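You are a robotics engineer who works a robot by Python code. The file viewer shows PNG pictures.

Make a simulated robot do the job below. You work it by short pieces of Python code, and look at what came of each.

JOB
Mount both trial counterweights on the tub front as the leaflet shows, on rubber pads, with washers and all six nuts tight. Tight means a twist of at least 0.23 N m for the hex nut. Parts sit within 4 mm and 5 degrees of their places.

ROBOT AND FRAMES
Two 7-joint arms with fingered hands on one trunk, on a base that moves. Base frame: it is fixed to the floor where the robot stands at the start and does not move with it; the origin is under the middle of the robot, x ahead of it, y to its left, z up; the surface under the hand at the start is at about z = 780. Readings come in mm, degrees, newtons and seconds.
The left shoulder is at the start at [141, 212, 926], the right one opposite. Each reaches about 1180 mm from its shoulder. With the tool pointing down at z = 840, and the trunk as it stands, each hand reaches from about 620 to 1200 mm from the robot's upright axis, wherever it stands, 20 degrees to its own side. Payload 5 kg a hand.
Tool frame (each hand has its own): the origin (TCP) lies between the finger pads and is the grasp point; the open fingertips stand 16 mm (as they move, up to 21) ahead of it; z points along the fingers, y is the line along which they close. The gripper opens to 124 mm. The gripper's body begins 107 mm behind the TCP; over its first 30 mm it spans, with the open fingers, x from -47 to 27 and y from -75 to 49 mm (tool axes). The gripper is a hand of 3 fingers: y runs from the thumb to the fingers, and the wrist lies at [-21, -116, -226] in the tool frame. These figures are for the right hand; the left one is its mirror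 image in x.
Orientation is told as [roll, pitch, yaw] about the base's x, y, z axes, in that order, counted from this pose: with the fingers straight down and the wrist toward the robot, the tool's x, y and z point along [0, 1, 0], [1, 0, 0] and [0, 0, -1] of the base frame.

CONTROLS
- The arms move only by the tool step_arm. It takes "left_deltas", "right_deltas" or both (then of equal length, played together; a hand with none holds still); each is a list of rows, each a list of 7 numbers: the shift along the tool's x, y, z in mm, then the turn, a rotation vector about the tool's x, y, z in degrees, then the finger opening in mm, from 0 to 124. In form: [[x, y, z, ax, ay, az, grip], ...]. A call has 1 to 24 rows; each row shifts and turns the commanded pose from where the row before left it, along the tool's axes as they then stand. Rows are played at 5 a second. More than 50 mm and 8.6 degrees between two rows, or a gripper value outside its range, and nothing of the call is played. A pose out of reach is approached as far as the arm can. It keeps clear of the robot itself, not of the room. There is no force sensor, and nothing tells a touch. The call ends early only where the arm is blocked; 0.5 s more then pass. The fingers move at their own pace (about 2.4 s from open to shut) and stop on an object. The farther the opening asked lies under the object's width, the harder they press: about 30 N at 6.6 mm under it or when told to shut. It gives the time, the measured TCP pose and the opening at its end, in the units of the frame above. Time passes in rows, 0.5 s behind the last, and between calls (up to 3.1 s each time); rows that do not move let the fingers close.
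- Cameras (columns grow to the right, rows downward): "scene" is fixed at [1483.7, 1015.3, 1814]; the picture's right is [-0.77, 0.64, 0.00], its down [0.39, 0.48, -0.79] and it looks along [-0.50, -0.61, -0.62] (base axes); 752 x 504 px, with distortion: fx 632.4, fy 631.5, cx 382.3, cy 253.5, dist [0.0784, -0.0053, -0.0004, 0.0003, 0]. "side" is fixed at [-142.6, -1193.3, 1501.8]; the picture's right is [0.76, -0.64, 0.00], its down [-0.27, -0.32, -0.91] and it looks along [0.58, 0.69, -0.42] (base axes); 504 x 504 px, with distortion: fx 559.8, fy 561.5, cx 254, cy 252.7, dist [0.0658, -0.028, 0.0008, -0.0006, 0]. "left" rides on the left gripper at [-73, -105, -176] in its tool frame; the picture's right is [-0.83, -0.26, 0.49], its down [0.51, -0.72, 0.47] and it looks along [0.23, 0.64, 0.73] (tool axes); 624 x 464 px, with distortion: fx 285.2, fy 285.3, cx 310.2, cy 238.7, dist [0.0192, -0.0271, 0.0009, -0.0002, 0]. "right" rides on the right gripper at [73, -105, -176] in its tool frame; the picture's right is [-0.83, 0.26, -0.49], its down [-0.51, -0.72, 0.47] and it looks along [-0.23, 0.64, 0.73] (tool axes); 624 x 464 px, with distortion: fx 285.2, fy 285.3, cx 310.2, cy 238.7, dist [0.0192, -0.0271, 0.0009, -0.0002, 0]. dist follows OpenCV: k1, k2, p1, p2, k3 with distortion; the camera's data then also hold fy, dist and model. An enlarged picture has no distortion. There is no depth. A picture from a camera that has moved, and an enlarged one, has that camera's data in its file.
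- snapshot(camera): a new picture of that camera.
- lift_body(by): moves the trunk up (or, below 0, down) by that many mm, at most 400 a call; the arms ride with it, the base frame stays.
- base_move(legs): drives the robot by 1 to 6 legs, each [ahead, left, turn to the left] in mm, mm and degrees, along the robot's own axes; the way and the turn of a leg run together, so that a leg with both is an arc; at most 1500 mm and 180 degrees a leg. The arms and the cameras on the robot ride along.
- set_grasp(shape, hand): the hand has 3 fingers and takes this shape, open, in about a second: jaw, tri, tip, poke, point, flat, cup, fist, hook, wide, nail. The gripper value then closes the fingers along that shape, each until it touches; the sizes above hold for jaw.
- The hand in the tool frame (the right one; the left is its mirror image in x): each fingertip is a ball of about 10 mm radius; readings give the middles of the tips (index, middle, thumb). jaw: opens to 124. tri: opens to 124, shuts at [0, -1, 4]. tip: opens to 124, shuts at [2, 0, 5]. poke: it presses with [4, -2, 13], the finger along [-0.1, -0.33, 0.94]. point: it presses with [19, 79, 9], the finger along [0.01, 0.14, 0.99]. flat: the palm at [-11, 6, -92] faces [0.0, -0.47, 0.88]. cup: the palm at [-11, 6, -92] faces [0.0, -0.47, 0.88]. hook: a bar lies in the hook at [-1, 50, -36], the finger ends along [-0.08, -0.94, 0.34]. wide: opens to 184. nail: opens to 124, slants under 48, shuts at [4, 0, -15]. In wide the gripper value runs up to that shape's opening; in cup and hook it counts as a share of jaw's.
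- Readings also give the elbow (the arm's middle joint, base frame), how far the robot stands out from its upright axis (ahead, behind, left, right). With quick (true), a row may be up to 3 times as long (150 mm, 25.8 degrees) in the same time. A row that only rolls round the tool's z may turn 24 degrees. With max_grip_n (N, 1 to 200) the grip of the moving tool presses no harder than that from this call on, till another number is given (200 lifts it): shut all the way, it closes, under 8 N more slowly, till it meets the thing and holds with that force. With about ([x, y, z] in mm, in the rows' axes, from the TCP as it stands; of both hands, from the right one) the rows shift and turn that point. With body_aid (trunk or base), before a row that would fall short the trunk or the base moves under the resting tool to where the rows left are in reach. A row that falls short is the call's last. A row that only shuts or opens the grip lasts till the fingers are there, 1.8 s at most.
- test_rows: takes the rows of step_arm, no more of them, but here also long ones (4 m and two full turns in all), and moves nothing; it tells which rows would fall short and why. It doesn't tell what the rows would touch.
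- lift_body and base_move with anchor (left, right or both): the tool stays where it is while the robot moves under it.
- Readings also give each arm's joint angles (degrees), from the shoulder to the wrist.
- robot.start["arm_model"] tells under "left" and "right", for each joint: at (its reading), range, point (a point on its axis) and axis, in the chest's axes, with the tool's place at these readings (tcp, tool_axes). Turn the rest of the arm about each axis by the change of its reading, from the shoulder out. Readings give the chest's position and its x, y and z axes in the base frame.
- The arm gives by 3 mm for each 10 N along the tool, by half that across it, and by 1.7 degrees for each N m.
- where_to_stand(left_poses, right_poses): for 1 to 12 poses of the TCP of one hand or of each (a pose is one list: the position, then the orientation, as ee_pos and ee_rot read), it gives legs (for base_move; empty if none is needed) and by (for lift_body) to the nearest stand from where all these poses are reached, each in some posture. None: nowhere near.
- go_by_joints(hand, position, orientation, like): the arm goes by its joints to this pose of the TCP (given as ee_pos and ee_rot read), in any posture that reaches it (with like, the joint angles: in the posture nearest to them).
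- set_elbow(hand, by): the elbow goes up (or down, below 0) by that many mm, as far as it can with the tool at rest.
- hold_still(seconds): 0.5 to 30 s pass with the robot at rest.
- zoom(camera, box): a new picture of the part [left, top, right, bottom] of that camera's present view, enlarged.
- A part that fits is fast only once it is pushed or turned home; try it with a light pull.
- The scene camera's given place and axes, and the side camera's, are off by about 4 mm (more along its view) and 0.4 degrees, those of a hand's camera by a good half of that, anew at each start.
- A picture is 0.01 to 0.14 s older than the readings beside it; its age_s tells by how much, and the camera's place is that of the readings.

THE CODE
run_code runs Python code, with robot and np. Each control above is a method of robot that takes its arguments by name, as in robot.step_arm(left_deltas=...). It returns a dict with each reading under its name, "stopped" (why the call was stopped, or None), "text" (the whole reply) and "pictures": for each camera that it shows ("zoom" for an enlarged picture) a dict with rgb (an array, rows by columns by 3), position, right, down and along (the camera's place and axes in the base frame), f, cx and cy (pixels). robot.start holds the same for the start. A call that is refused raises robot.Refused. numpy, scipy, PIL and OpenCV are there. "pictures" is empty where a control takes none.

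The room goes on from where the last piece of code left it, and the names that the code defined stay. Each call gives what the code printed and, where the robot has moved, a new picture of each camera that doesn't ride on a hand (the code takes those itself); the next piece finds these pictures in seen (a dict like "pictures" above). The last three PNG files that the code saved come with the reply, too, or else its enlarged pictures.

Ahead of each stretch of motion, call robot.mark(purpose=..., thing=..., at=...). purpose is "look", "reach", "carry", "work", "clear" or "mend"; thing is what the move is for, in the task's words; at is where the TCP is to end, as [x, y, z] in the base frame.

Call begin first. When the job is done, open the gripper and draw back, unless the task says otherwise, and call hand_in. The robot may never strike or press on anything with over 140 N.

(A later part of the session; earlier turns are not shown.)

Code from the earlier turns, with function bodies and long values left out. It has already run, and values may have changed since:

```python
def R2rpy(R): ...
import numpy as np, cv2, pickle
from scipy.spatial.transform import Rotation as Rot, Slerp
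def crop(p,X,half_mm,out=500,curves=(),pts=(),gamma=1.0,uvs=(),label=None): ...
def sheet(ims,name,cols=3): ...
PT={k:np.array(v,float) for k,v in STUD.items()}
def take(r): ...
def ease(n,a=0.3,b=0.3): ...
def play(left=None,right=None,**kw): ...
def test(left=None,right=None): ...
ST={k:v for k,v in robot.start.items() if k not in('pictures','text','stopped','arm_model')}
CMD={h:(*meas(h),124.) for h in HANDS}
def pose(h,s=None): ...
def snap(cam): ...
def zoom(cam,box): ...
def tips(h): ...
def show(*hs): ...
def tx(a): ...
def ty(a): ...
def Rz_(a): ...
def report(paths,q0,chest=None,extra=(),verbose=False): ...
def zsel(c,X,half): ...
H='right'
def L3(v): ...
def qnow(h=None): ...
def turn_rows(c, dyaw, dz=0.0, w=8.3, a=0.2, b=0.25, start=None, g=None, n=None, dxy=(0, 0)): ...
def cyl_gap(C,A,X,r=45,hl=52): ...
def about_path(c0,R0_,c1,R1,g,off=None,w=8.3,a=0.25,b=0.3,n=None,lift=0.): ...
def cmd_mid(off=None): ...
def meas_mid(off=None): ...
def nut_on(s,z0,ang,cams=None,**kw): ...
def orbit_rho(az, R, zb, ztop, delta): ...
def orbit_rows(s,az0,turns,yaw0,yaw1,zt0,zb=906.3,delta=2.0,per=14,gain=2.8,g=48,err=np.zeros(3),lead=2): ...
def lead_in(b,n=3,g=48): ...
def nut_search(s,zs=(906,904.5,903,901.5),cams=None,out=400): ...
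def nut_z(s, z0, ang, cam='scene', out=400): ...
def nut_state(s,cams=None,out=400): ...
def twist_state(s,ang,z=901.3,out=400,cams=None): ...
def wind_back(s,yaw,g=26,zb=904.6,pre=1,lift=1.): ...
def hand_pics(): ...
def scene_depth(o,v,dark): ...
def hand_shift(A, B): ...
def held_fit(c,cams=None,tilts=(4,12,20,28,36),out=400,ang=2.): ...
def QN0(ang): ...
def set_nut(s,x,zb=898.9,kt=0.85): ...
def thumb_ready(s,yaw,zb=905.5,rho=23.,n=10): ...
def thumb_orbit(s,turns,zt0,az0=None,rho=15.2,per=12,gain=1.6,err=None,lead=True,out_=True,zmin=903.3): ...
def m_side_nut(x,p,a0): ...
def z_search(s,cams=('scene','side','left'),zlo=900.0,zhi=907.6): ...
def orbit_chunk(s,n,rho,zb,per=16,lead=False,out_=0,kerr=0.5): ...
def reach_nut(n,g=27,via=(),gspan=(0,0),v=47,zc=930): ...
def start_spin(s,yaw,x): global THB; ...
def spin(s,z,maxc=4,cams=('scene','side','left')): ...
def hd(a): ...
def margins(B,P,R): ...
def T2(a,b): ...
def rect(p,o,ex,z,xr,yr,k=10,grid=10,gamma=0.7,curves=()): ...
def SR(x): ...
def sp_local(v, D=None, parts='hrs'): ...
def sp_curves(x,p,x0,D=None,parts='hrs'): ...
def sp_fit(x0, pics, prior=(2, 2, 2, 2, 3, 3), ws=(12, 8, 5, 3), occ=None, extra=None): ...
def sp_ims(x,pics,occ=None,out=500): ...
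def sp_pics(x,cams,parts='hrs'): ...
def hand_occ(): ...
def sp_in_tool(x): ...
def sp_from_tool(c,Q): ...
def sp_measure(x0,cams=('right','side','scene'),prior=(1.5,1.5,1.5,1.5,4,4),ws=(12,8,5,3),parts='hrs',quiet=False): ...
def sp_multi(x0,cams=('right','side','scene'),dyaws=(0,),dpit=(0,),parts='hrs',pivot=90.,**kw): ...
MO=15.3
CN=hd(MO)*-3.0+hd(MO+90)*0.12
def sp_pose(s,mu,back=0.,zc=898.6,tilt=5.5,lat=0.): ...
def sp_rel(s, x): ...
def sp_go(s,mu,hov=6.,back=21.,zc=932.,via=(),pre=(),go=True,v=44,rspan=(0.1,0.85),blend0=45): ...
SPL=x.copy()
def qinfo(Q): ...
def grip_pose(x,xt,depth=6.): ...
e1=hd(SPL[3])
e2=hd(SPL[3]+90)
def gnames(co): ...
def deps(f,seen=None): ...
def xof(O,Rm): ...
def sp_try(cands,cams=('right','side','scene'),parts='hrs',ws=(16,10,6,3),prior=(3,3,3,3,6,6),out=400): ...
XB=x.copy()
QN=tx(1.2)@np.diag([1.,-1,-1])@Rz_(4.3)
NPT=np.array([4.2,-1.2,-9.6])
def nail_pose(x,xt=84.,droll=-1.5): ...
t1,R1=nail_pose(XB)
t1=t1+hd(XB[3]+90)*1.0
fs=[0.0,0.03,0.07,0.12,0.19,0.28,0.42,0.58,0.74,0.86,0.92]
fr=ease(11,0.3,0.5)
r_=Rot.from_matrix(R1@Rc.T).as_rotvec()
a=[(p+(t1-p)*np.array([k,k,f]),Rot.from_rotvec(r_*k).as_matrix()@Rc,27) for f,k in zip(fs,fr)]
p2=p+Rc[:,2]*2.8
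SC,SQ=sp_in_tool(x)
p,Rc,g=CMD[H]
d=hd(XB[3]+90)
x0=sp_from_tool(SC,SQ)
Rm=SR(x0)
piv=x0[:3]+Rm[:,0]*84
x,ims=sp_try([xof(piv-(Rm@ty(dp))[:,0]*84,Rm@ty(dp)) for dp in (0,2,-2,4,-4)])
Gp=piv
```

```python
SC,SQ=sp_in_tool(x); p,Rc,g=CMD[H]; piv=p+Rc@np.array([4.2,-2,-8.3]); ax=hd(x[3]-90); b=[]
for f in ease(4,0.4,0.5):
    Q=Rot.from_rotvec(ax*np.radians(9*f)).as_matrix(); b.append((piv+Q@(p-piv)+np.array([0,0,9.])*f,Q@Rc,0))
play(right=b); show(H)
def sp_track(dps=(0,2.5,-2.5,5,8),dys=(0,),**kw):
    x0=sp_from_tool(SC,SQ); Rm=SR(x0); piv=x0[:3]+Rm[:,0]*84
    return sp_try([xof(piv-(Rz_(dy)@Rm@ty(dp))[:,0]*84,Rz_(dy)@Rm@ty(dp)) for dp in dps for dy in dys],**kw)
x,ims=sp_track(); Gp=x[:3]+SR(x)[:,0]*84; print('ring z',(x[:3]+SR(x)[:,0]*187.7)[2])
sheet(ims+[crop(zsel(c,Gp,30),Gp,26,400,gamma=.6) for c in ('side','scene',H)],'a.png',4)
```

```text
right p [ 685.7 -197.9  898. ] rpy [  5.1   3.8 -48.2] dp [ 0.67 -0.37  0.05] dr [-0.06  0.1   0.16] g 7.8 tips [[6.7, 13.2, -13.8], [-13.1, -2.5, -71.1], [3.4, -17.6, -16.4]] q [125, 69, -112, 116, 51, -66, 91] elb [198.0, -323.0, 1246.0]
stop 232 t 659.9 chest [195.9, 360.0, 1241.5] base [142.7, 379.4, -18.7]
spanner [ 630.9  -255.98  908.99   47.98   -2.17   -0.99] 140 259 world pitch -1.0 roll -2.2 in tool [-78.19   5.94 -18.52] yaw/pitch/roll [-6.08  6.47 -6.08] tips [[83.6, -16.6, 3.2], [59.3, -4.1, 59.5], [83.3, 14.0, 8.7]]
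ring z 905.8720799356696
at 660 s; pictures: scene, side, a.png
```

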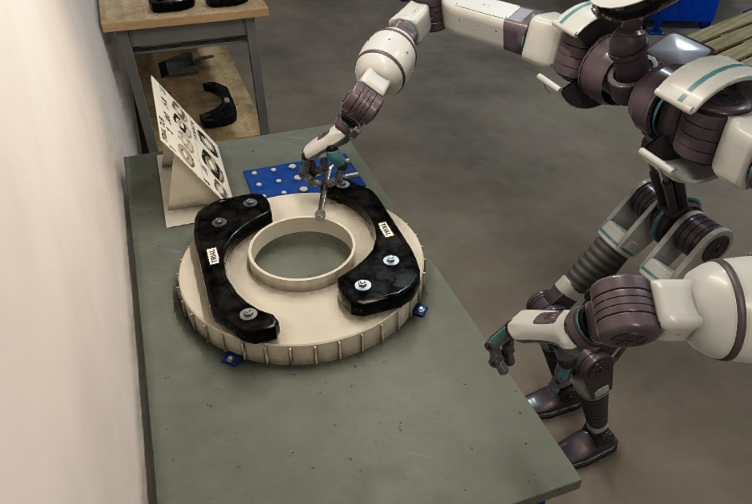

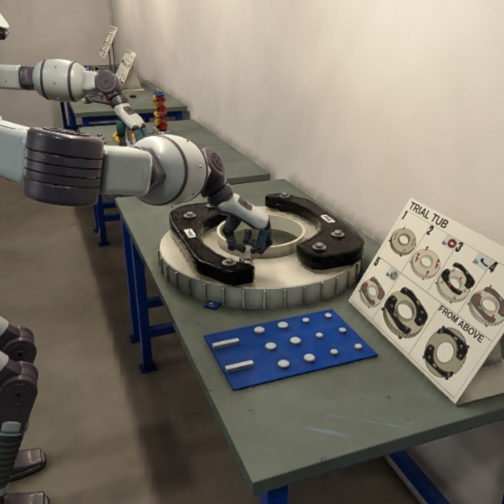

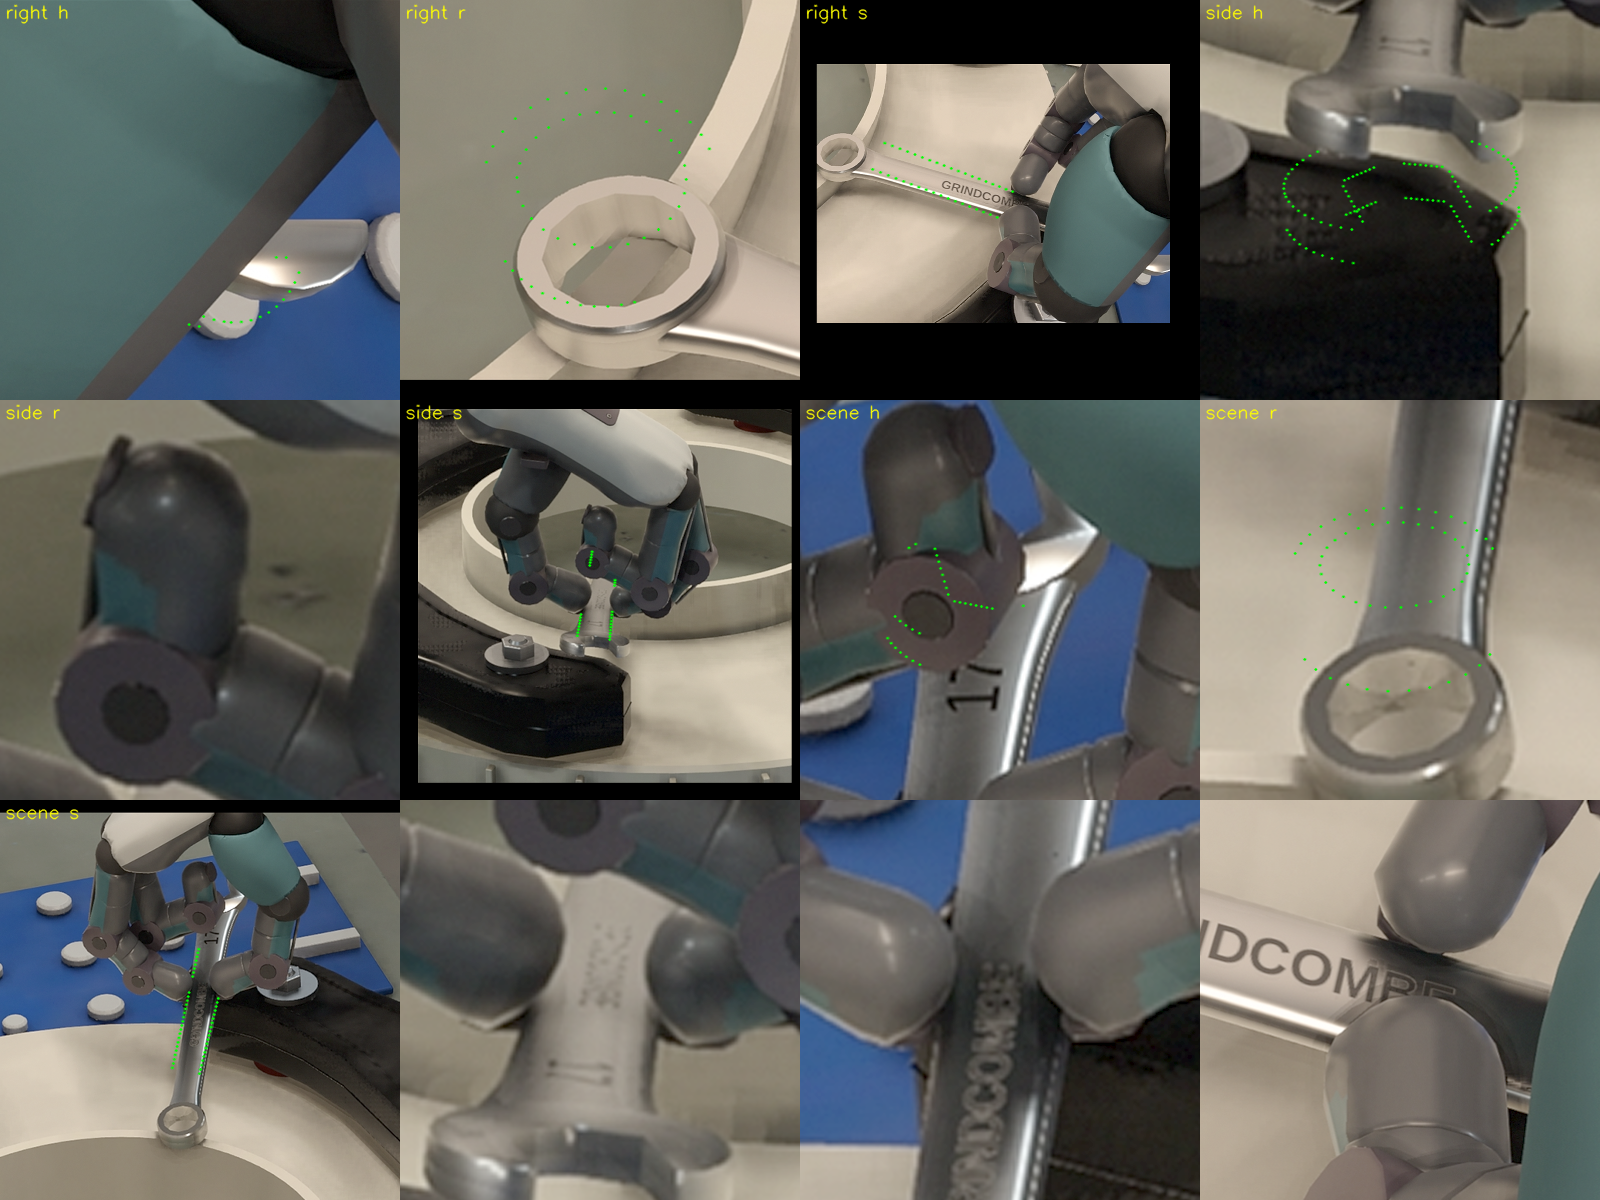

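```python
x,ims=sp_track(dps=(12,14,16),dys=(1,3)); Gp=x[:3]+SR(x)[:,0]*84; print('ring z',(x[:3]+SR(x)[:,0]*187.7)[2])
sheet(ims[:6]+[crop(zsel(c,Gp,22),Gp,18,400,gamma=.55) for c in ('side','scene',H)]+ims[6:],'a.png',3)
```

```text
spanner [ 632.58 -255.22  922.74   47.45   -5.84   11.61] 247 366 world pitch -12.1 roll 4.6 in tool [-75.21   5.59 -32.06] yaw/pitch/roll [-5.41 17.64 -0.32] tips [[82.6, -15.1, 7.4], [47.8, 3.5, 56.1], [81.4, 15.9, 9.1]]
ring z 883.262278311236
at 660 s; pictures: a.png
```

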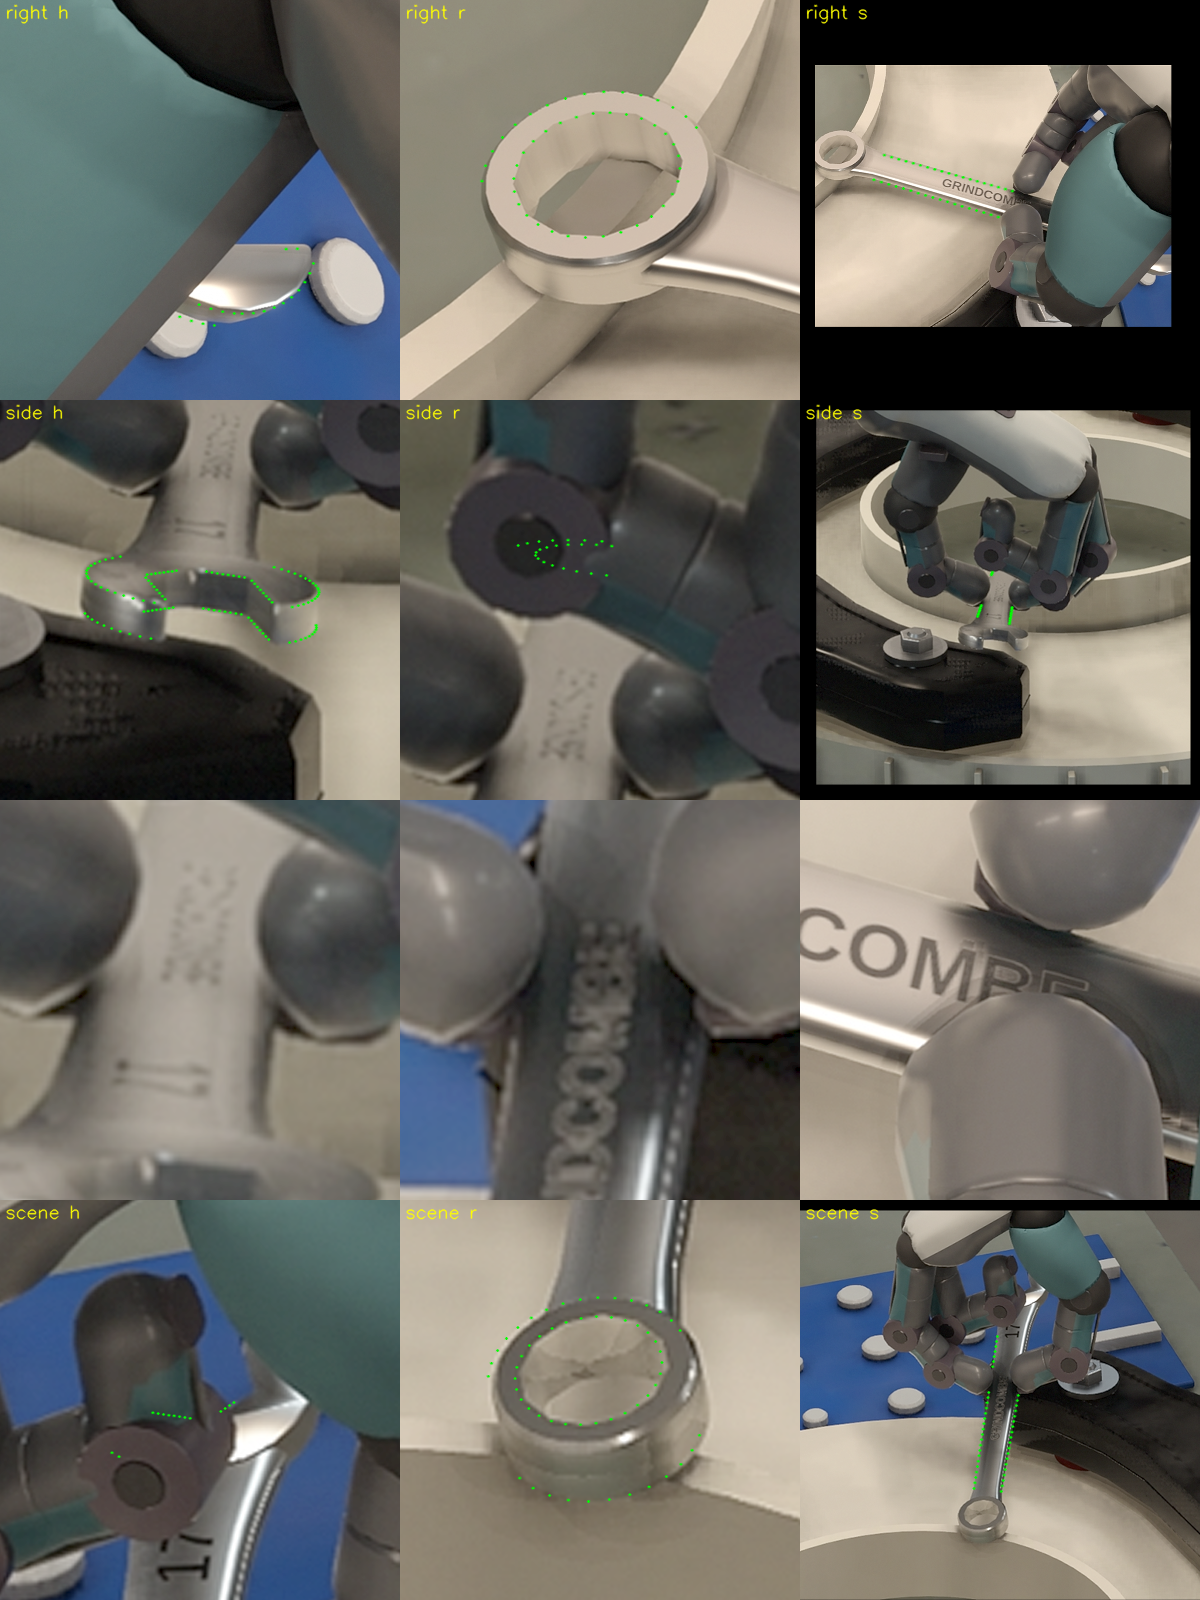

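```python
SC,SQ=sp_in_tool(x); p,Rc,g=CMD[H]; e=pose(H)[0]-p; piv=p+Rc@(SC+SQ@[82,0.9,0])
# resting pose expected: ring on the collar where it is, head end on the weight
ringp=x[:3]+SR(x)@[187.7,-.7,0]; Rr=Rz_(x[3]-0.3)@ty(3.9)@tx(2.); XR=xof(np.r_[ringp[:2],882.4]-Rr@[187.7,-.7,0],Rr); print(XR)
tgt=XR[:3]+Rr@[82,0.9,0]-e-[0,0,0.8]; R1=Rr@QN.T; r_=Rot.from_matrix(R1@Rc.T).as_rotvec(); c=(piv-p)@Rc; b=[]
for f in ease(6,0.35,0.5):
    Q=Rot.from_rotvec(r_*f).as_matrix()@Rc; b.append((piv+(tgt-piv)*f-Q@c,Q,0))
robot.mark(purpose='mend',thing='spanner',at=L3(b[-1][0])); play(right=b); show(H)
x,ims=sp_try([XR,XR+[0,0,0,-1,0,0]]); sheet(ims,'a.png',3)
for k in (0,20,40,188): X=x[:3]+SR(x)[:,0]*k; print(k,np.round([(X-SPL[:3])@e1,(X-SPL[:3])@e2,X[2]],1),np.hypot(*(X[:2]-[860.5,-46])))
```

```text
[ 628.13 -256.26  895.19   47.08   -1.5     4.12]
right p [ 681.3 -199.5  883.6] rpy [ -4.1   0.4 -47.3] dp [-0.67 -0.2   1.88] dr [-0.14 -0.06 -0.11] g 7.2 tips [[6.6, 12.5, -14.0], [-13.1, -2.5, -71.1], [3.4, -17.6, -16.4]] q [124, 65, -114, 117, 46, -74, 90] elb [230.0, -317.0, 1245.0]
stop 233 t 661.5 chest [195.3, 360.4, 1241.6] base [142.7, 379.4, -18.7]
spanner [ 628.16 -256.06  897.07   47.26   -5.45    1.63] 289 377 world pitch -5.1 roll -2.5 in tool [-78.24   5.46  -7.93] yaw/pitch/roll [-4.4   1.05 -3.25] tips [[83.9, -13.9, 6.8], [64.4, -0.6, 64.4], [83.0, 16.2, 10.9]]
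0 [ 46.9 -24.1 897.1] 313.21837184487333
20 [ 66.8 -22.5 895.3] 293.37939958315843
40 [ 86.6 -20.9 893.5] 273.55231509474055
188 [233.6  -9.  880.4] 127.74104560124461
at 661 s; pictures: scene, side, a.png
```

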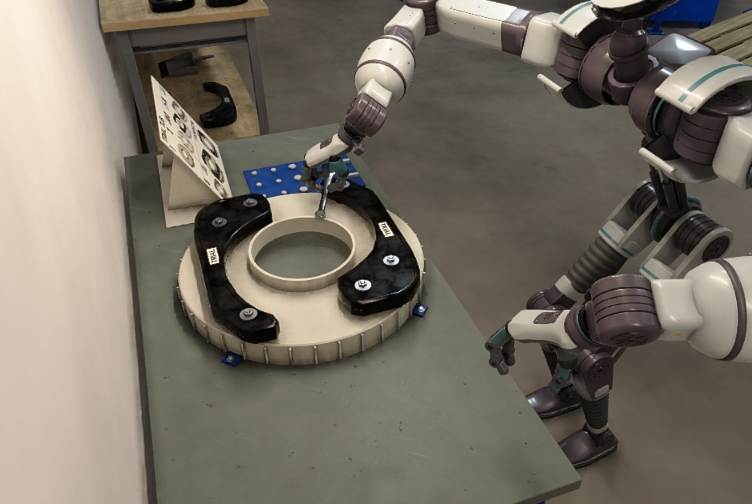

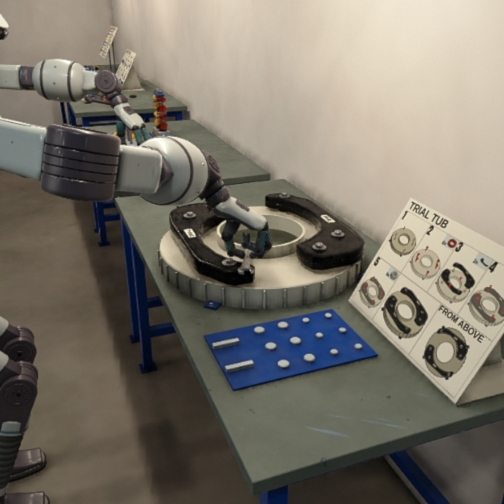

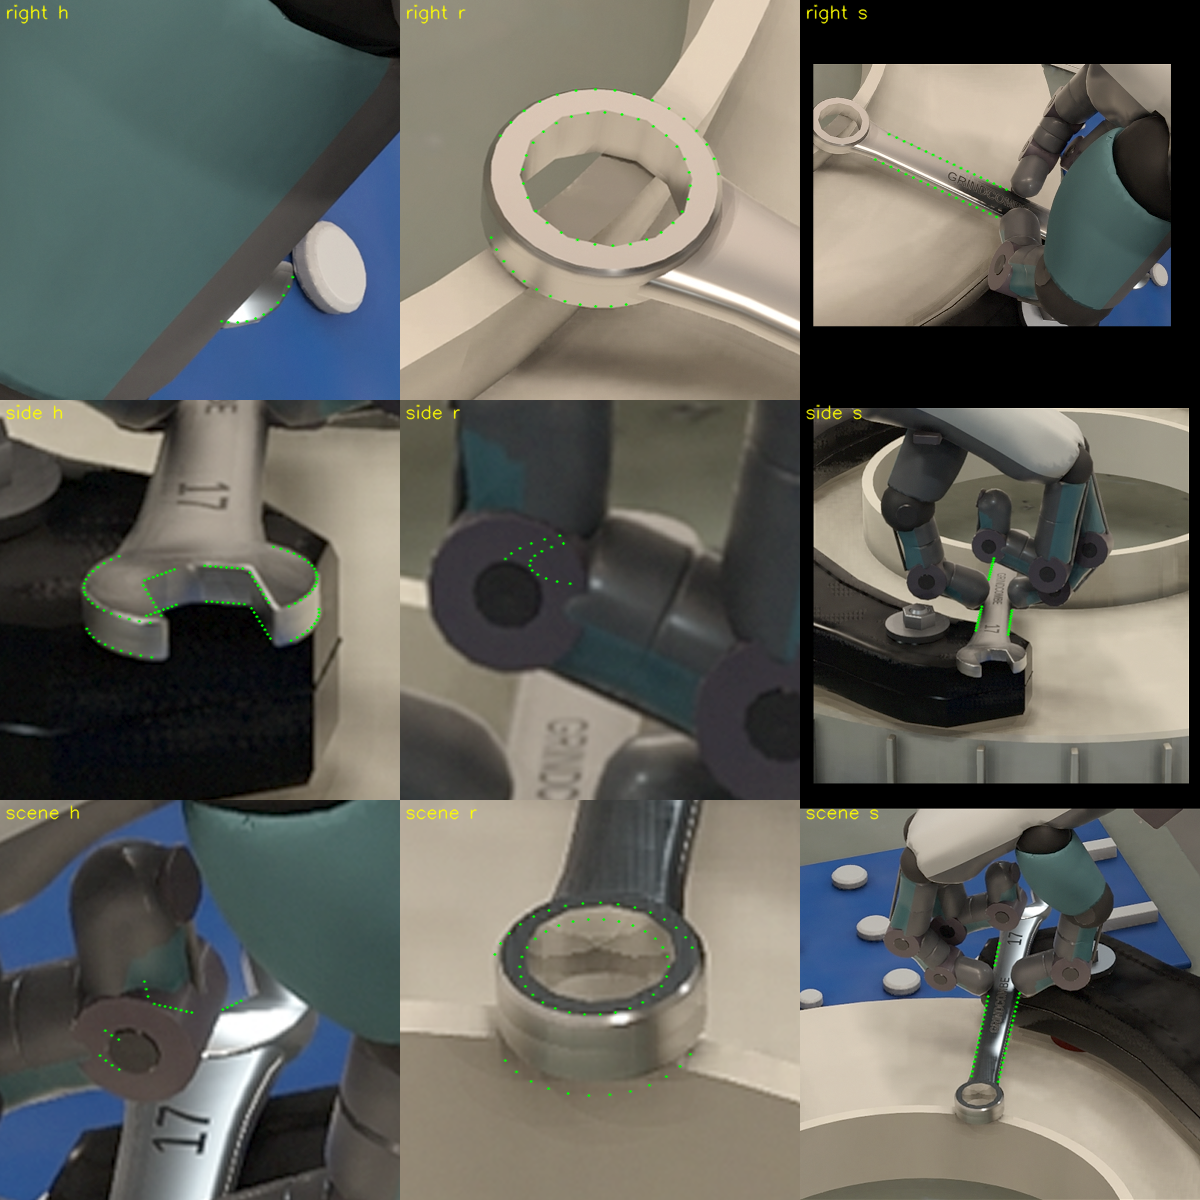

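```python
import inspect
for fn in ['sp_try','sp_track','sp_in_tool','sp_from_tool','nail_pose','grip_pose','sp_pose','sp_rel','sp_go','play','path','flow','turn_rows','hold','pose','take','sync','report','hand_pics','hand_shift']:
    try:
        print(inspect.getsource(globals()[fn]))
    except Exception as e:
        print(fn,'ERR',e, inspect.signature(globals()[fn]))
```

```text
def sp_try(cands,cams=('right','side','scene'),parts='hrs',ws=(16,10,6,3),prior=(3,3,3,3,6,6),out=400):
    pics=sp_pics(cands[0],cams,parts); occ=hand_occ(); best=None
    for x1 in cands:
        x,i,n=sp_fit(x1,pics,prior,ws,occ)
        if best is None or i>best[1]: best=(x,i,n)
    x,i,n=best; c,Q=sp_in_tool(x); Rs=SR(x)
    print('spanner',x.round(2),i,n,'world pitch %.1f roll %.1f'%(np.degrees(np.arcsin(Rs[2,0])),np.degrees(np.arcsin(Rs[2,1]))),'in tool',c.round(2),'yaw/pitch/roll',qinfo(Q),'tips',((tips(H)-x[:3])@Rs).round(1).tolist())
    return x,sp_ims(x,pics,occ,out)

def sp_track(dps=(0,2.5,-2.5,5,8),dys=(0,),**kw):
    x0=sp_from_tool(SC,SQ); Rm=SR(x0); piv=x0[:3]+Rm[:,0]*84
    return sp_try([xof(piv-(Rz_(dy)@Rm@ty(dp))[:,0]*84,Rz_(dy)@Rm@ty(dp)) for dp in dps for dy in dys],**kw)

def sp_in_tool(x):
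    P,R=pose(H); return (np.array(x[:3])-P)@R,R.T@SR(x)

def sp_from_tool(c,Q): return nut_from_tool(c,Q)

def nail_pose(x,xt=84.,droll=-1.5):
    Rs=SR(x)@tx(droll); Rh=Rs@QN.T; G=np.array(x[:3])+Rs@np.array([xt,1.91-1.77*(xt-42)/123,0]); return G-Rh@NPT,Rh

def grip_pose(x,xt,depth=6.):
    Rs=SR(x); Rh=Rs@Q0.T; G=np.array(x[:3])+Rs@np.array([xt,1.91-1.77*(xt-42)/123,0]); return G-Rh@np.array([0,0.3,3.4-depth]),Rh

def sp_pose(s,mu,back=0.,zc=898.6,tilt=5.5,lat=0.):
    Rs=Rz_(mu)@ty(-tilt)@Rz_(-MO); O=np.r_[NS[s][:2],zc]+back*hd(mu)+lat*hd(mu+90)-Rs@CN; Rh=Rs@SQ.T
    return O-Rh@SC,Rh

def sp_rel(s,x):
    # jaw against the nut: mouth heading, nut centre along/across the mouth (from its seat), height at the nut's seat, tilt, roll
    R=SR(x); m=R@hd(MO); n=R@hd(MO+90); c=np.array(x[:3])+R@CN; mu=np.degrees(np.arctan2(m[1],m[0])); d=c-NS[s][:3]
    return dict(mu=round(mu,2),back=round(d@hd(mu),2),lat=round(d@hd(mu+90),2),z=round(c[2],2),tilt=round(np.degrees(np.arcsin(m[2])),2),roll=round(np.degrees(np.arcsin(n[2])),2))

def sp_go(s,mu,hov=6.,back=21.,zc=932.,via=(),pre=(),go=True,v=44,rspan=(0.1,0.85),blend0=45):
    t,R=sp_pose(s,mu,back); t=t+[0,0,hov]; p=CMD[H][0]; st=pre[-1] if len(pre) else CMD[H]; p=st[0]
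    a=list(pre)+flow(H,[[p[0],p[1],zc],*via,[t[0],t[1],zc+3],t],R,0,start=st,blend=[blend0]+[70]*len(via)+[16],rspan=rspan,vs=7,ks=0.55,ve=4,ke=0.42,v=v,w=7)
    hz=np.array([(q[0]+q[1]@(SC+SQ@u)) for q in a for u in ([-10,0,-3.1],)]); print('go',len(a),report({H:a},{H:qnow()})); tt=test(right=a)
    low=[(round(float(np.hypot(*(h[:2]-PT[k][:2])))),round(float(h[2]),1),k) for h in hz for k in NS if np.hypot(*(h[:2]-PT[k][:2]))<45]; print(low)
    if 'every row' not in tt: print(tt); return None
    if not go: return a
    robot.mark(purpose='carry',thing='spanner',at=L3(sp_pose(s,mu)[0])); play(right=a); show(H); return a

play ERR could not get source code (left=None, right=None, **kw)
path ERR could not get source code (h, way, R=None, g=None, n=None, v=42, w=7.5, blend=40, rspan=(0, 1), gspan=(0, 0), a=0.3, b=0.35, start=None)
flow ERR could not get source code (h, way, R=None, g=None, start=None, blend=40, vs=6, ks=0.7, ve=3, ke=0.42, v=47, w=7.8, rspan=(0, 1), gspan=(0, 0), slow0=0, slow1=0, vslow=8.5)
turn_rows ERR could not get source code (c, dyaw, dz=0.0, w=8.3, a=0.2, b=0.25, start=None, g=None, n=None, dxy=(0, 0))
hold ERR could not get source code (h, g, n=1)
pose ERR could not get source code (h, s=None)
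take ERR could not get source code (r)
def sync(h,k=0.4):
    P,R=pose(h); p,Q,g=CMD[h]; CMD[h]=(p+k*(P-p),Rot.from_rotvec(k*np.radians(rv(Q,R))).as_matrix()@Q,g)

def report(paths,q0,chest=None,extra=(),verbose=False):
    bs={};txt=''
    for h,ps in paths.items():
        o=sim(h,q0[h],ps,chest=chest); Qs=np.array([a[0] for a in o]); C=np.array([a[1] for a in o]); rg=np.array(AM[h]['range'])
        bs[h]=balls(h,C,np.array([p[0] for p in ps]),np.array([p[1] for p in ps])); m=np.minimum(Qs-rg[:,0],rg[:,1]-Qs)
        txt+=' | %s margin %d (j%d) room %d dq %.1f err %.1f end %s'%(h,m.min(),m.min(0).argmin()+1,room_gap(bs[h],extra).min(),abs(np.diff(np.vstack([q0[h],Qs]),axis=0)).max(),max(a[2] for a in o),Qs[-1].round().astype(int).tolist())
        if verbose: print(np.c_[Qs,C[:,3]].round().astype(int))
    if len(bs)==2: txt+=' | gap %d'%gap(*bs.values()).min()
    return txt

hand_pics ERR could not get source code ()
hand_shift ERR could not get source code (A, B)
at 661 s; pictures: none, as the robot has not moved
```

```python
print('QN',QN.round(3), 'NPT',NPT,'CN',CN,'MO',MO)
print('SC',SC,'SQ',SQ.round(3))
xa=np.array([628.16,-256.06,896.5,47.26,0,0]); 
def mk(O,hd_,pitch,roll=0): return xof(np.array(O),Rz_(hd_)@ty(-pitch)@tx(roll))
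x,ims=sp_try([mk([628.16,-256.06,z],47.26,p) for z,p in [(896.5,-4.3),(895.5,-4),(897,-4.4)]])
print(type(ims),len(ims))
sheet(ims) if not isinstance(ims,str) else None
show(H)
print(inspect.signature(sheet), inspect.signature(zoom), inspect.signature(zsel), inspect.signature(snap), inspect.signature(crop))
```

```text
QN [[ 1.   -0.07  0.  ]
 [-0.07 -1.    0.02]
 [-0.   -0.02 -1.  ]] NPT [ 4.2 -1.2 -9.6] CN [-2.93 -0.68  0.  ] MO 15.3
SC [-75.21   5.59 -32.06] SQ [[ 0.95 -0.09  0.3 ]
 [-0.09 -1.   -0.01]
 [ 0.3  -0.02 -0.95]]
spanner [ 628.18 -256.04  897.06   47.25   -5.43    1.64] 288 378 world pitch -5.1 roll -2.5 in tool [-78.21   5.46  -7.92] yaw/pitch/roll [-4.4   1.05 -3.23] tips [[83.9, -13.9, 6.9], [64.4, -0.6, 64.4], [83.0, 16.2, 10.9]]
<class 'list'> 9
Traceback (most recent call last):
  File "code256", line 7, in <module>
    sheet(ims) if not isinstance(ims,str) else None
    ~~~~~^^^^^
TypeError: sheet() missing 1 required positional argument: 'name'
at 661 s; pictures: 2714_zoom.png, 2715_zoom.png, 2716_zoom.png
```

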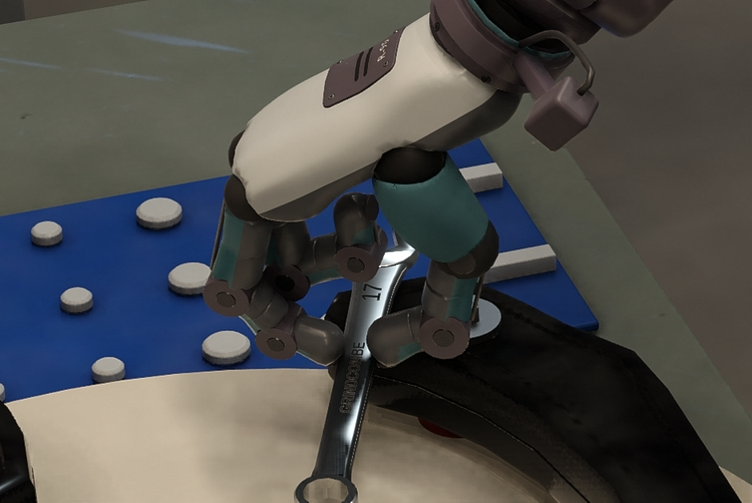

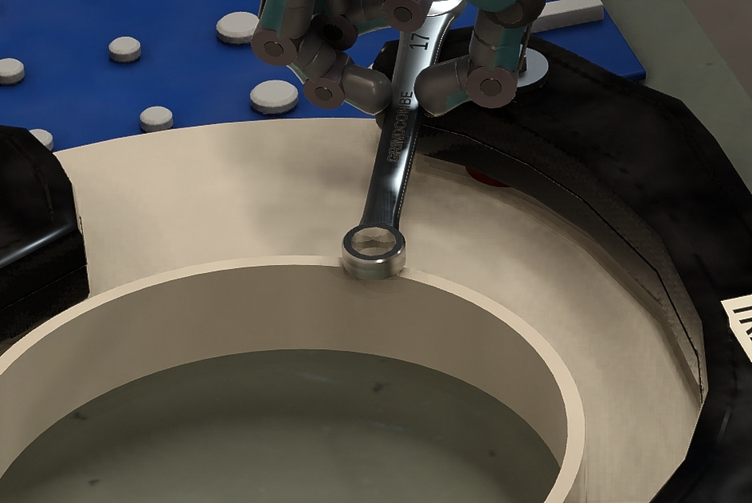

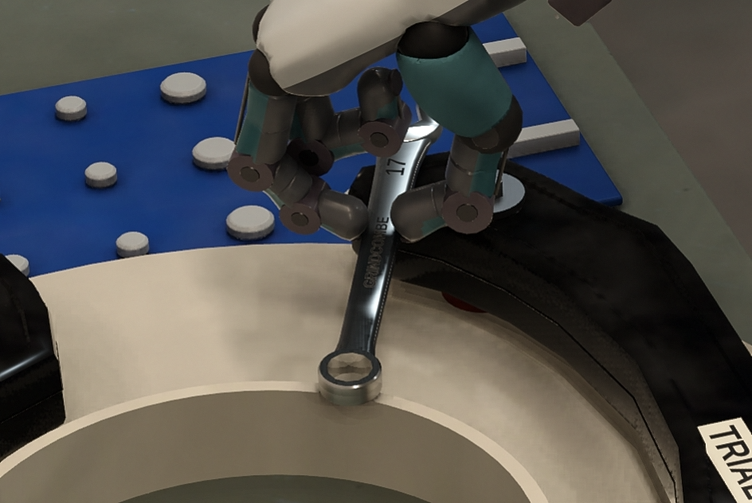

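```python
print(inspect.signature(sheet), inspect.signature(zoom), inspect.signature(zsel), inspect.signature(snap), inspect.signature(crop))
sheet(ims,'a.png')
show(H)
p=snap('right'); from PIL import Image
Image.fromarray(p['rgb']).resize((1248,928),Image.LANCZOS).save('b.png')
print(ST.keys() if hasattr(ST,'keys') else ST)
```

```text
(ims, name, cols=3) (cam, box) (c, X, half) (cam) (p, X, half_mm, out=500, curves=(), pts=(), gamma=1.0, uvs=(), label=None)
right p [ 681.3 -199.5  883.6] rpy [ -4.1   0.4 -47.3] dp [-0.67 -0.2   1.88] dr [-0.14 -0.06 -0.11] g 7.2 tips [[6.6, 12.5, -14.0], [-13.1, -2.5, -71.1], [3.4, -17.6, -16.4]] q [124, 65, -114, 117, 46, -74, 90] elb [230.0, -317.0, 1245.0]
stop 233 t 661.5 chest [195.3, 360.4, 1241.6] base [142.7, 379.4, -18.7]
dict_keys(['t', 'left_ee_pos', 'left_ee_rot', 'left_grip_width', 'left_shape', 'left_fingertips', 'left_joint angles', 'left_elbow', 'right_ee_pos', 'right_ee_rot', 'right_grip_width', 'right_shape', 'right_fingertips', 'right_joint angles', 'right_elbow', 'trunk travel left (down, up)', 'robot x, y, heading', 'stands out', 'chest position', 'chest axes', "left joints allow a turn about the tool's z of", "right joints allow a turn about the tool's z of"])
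at 661 s; pictures: a.png, b.png
```

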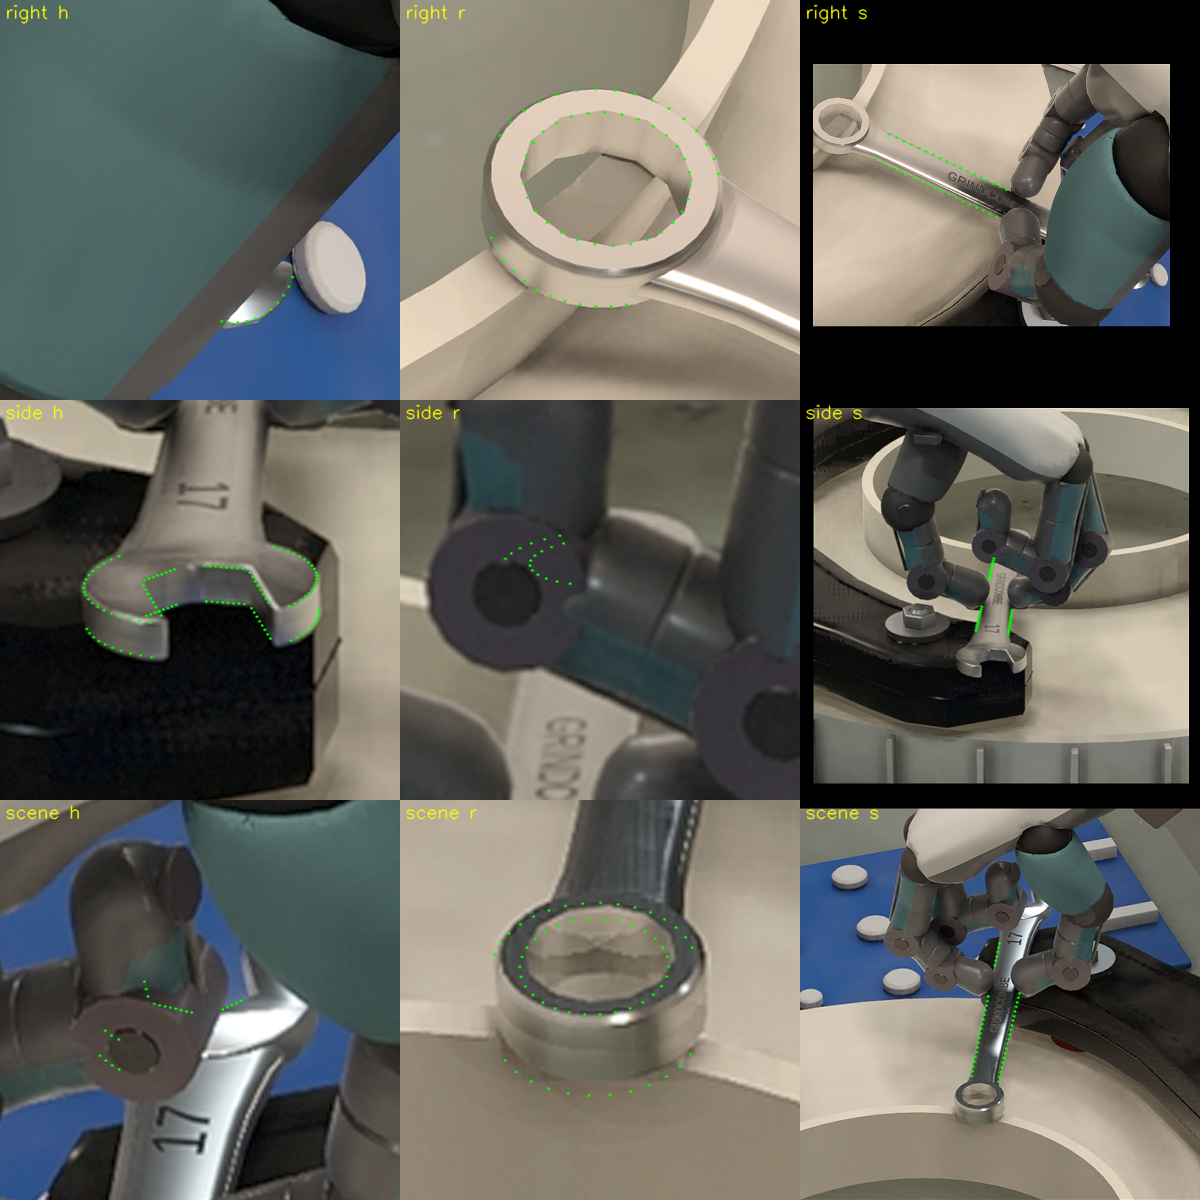

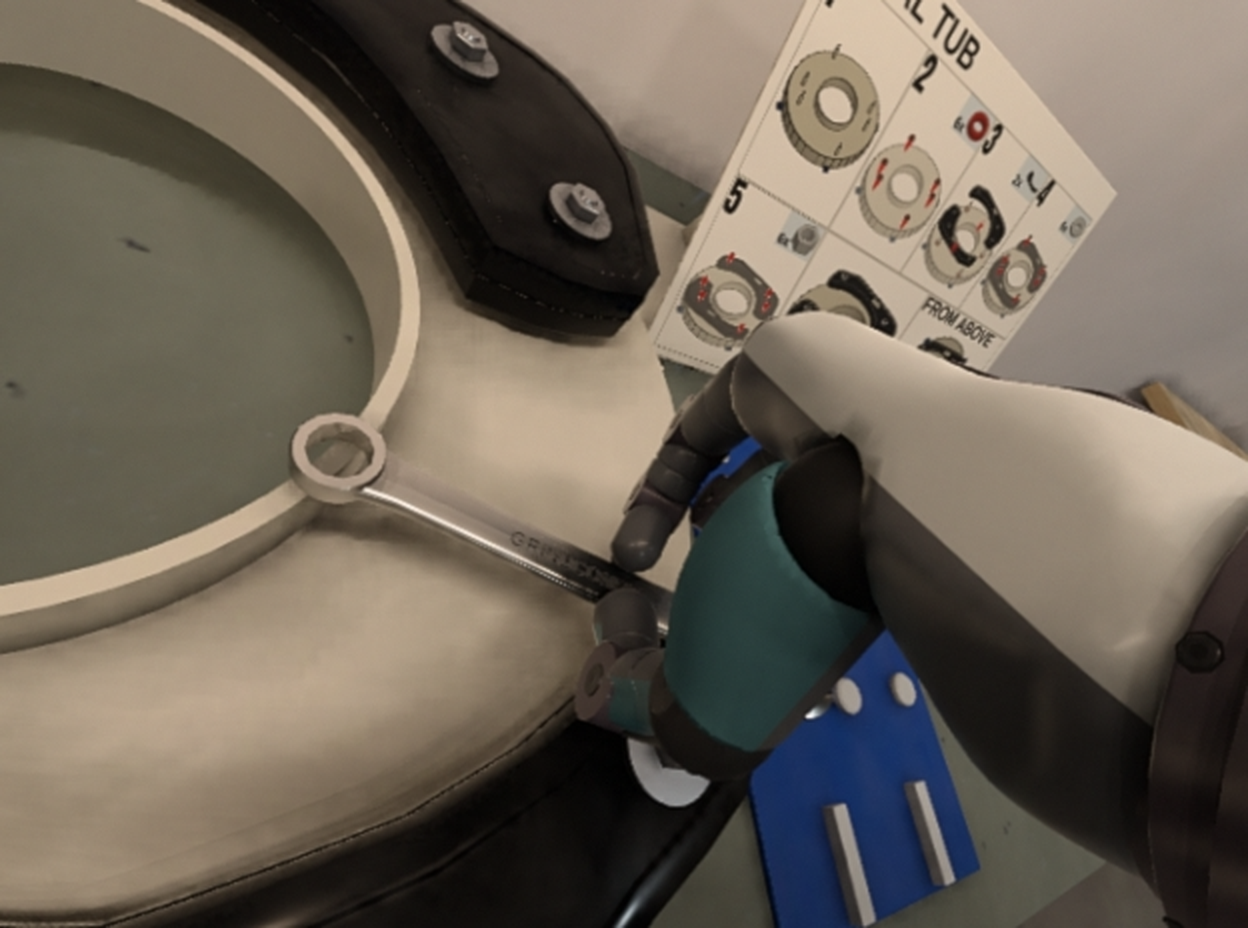

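```python
xl=mk([628.17,-256.05,896.2],47.25,-4.2,0)
NPT=np.array([4.2,-1.2,-10.8])
t,R=nail_pose(xl,91.,droll=0.)
P,Rn=pose(H); print(t.round(1),R2rpy(R).round(1), 'now',P.round(1),R2rpy(Rn).round(1),'cmd',CMD[H][0].round(1),R2rpy(CMD[H][1]).round(1))
print('delta in tool',((t-P)@Rn).round(1))
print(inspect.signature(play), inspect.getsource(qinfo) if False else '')
print(((tips(H)-xl[:3])@SR(xl)).round(1))
```

```text
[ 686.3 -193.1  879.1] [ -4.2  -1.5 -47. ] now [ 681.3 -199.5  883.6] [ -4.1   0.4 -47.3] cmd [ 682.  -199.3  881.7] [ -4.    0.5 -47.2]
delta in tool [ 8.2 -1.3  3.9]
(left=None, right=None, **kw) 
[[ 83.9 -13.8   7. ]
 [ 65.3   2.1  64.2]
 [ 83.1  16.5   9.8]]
at 661 s; pictures: none, as the robot has not moved
```

```python
robot.mark(purpose='mend',thing='spanner',at=L3(t))
p0,R0_,g0=CMD[H]
tt=t+[0,0,-0.6]
a=[(p0,R0_,24.)]+[(p0+(tt-p0)*u,Rot.from_rotvec(u*Rot.from_matrix(R@R0_.T).as_rotvec()).as_matrix()@R0_,24.) for u in (0.4,0.8,1.0)]
play(right=a); show(H)
x,ims=sp_try([mk([628.16,-256.06,z],47.26,p) for z,p in [(896.0,-4.1),(895.2,-3.9)]],ws=(8,5,3),prior=(2,2,1.5,2,1.5,1.5))
sheet(ims,'a.png')
```

```text
right p [ 685.7 -192.6  878.4] rpy [ -4.5  -1.2 -46.7] dp [-0.52  0.49 -0.15] dr [0.05 0.4  0.21] g 25.2 tips [[4.1, 22.2, -14.6], [-13.1, -4.1, -56.8], [2.9, -23.1, -16.5]] q [122, 64, -114, 117, 43, -74, 92] elb [238.0, -318.0, 1246.0]
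stop 234 t 663.5 chest [194.8, 360.6, 1247.7] base [142.7, 379.4, -18.7]
spanner [ 628.1  -256.2   896.92   47.31   -3.25    3.26] 316 394 world pitch -4.6 roll 0.2 in tool [-86.75   7.21 -11.72] yaw/pitch/roll [-4.13  0.08  1.06] tips [[89.5, -21.4, 3.4], [74.2, 6.8, 45.1], [91.6, 23.9, 4.5]]
at 664 s; pictures: scene, side, a.png
```

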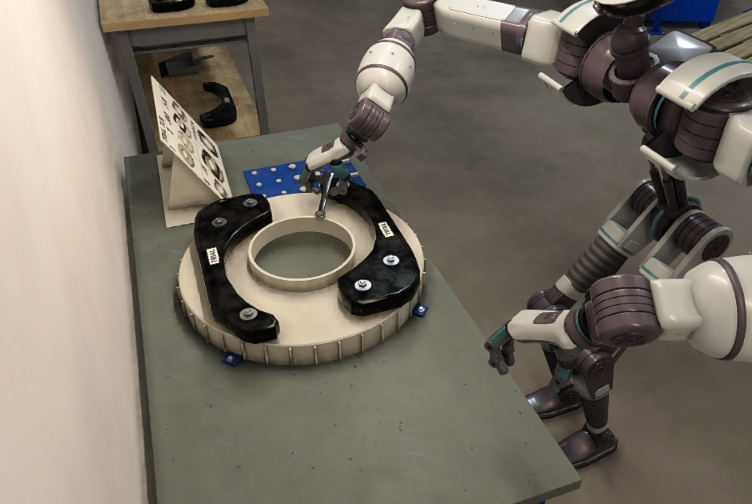

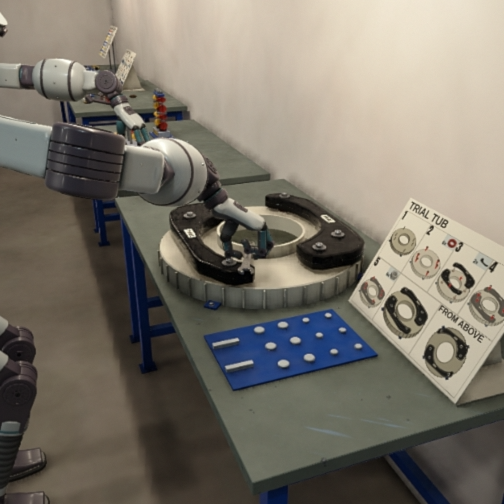

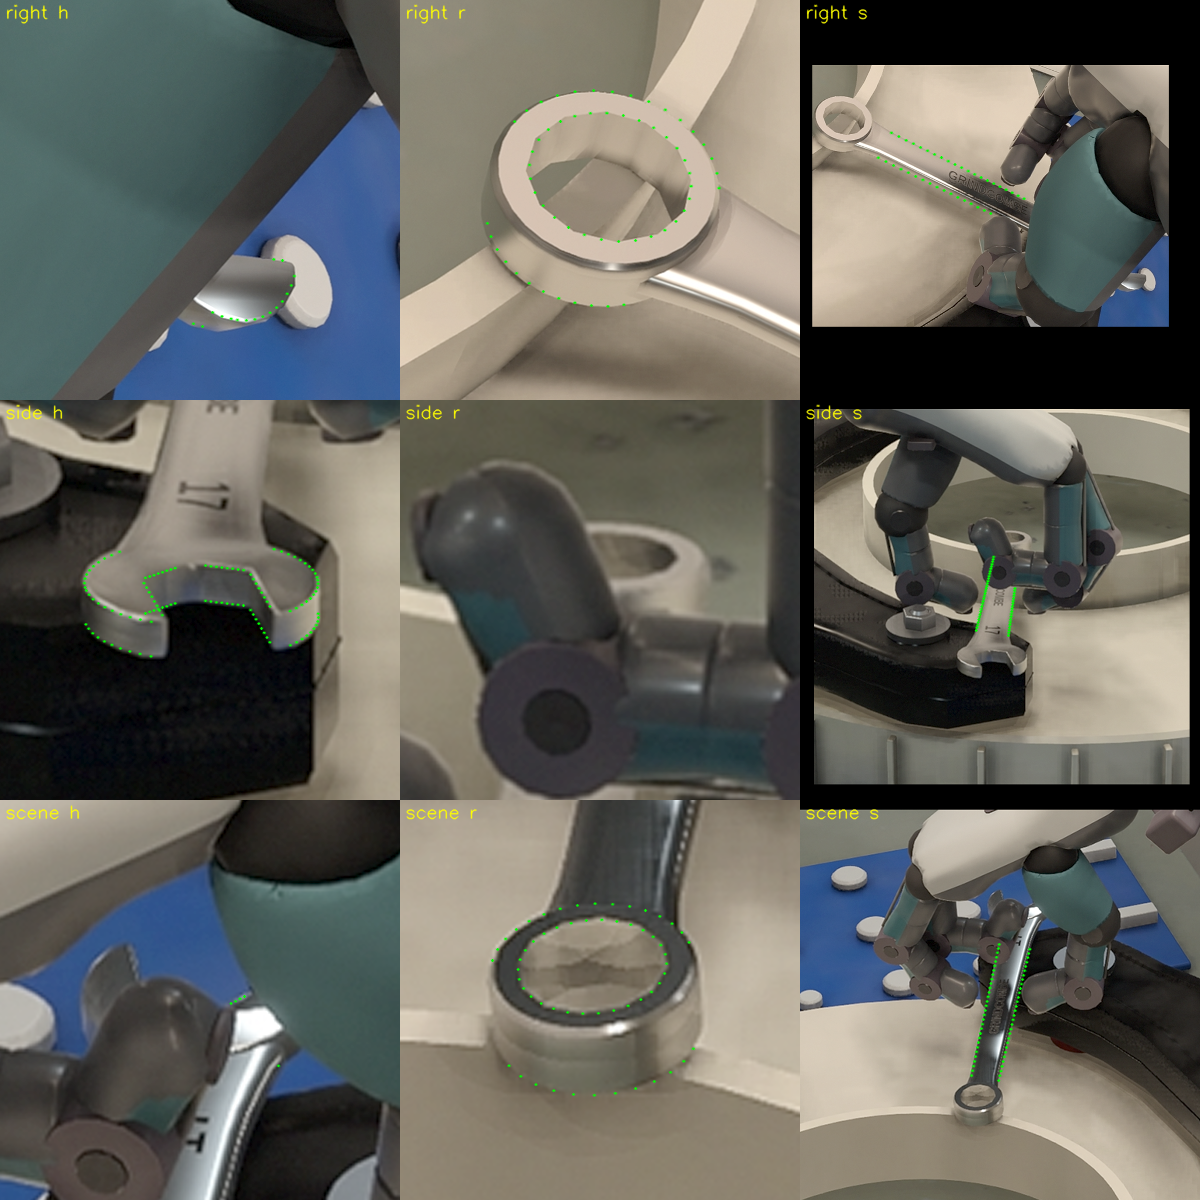

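```python
xl=x.copy()
G=pose(H)[0]+pose(H)[1]@np.array([4,0,-12])
def gpics(half=32,cams=('side','scene','right')):
    G=pose(H)[0]+pose(H)[1]@np.array([4,0,-12]); o=[]
    for c in cams:
        p=zsel(c,G,half*1.3); o.append(crop(p,G,half,out=400,gamma=0.7,label=c))
    return o
i0=gpics()
robot.mark(purpose='mend',thing='spanner',at=L3(CMD[H][0]))
play(right=[(CMD[H][0],CMD[H][1],0.)],max_grip_n=18); show(H)
i1=gpics()
x,ims=sp_try([xl],ws=(8,5,3),prior=(2,2,2,2,3,3))
sheet(i0+i1,'a.png'); sheet(ims,'b.png')
```

```text
right p [ 686.9 -191.6  879.7] rpy [ -4.3  -1.2 -46.7] dp [0.64 1.43 1.22] dr [0.13 0.31 0.26] g 10.2 tips [[5.8, 13.3, -14.9], [-13.1, -4.8, -63.9], [2.4, -16.9, -17.6]] q [122, 64, -114, 117, 43, -74, 92] elb [238.0, -315.0, 1247.0]
stop 235 t 665.0 chest [194.5, 361.0, 1247.8] base [142.7, 379.4, -18.7]
spanner [ 629.33 -257.77  897.21   48.13   -4.82    2.02] 195 299 world pitch -4.9 roll -1.7 in tool [-88.31   9.   -10.67] yaw/pitch/roll [-4.83  0.53 -0.92] tips [[93.4, -12.3, 4.9], [75.6, 6.6, 54.0], [92.5, 18.0, 8.1]]
at 665 s; pictures: scene, side, a.png, b.png
```

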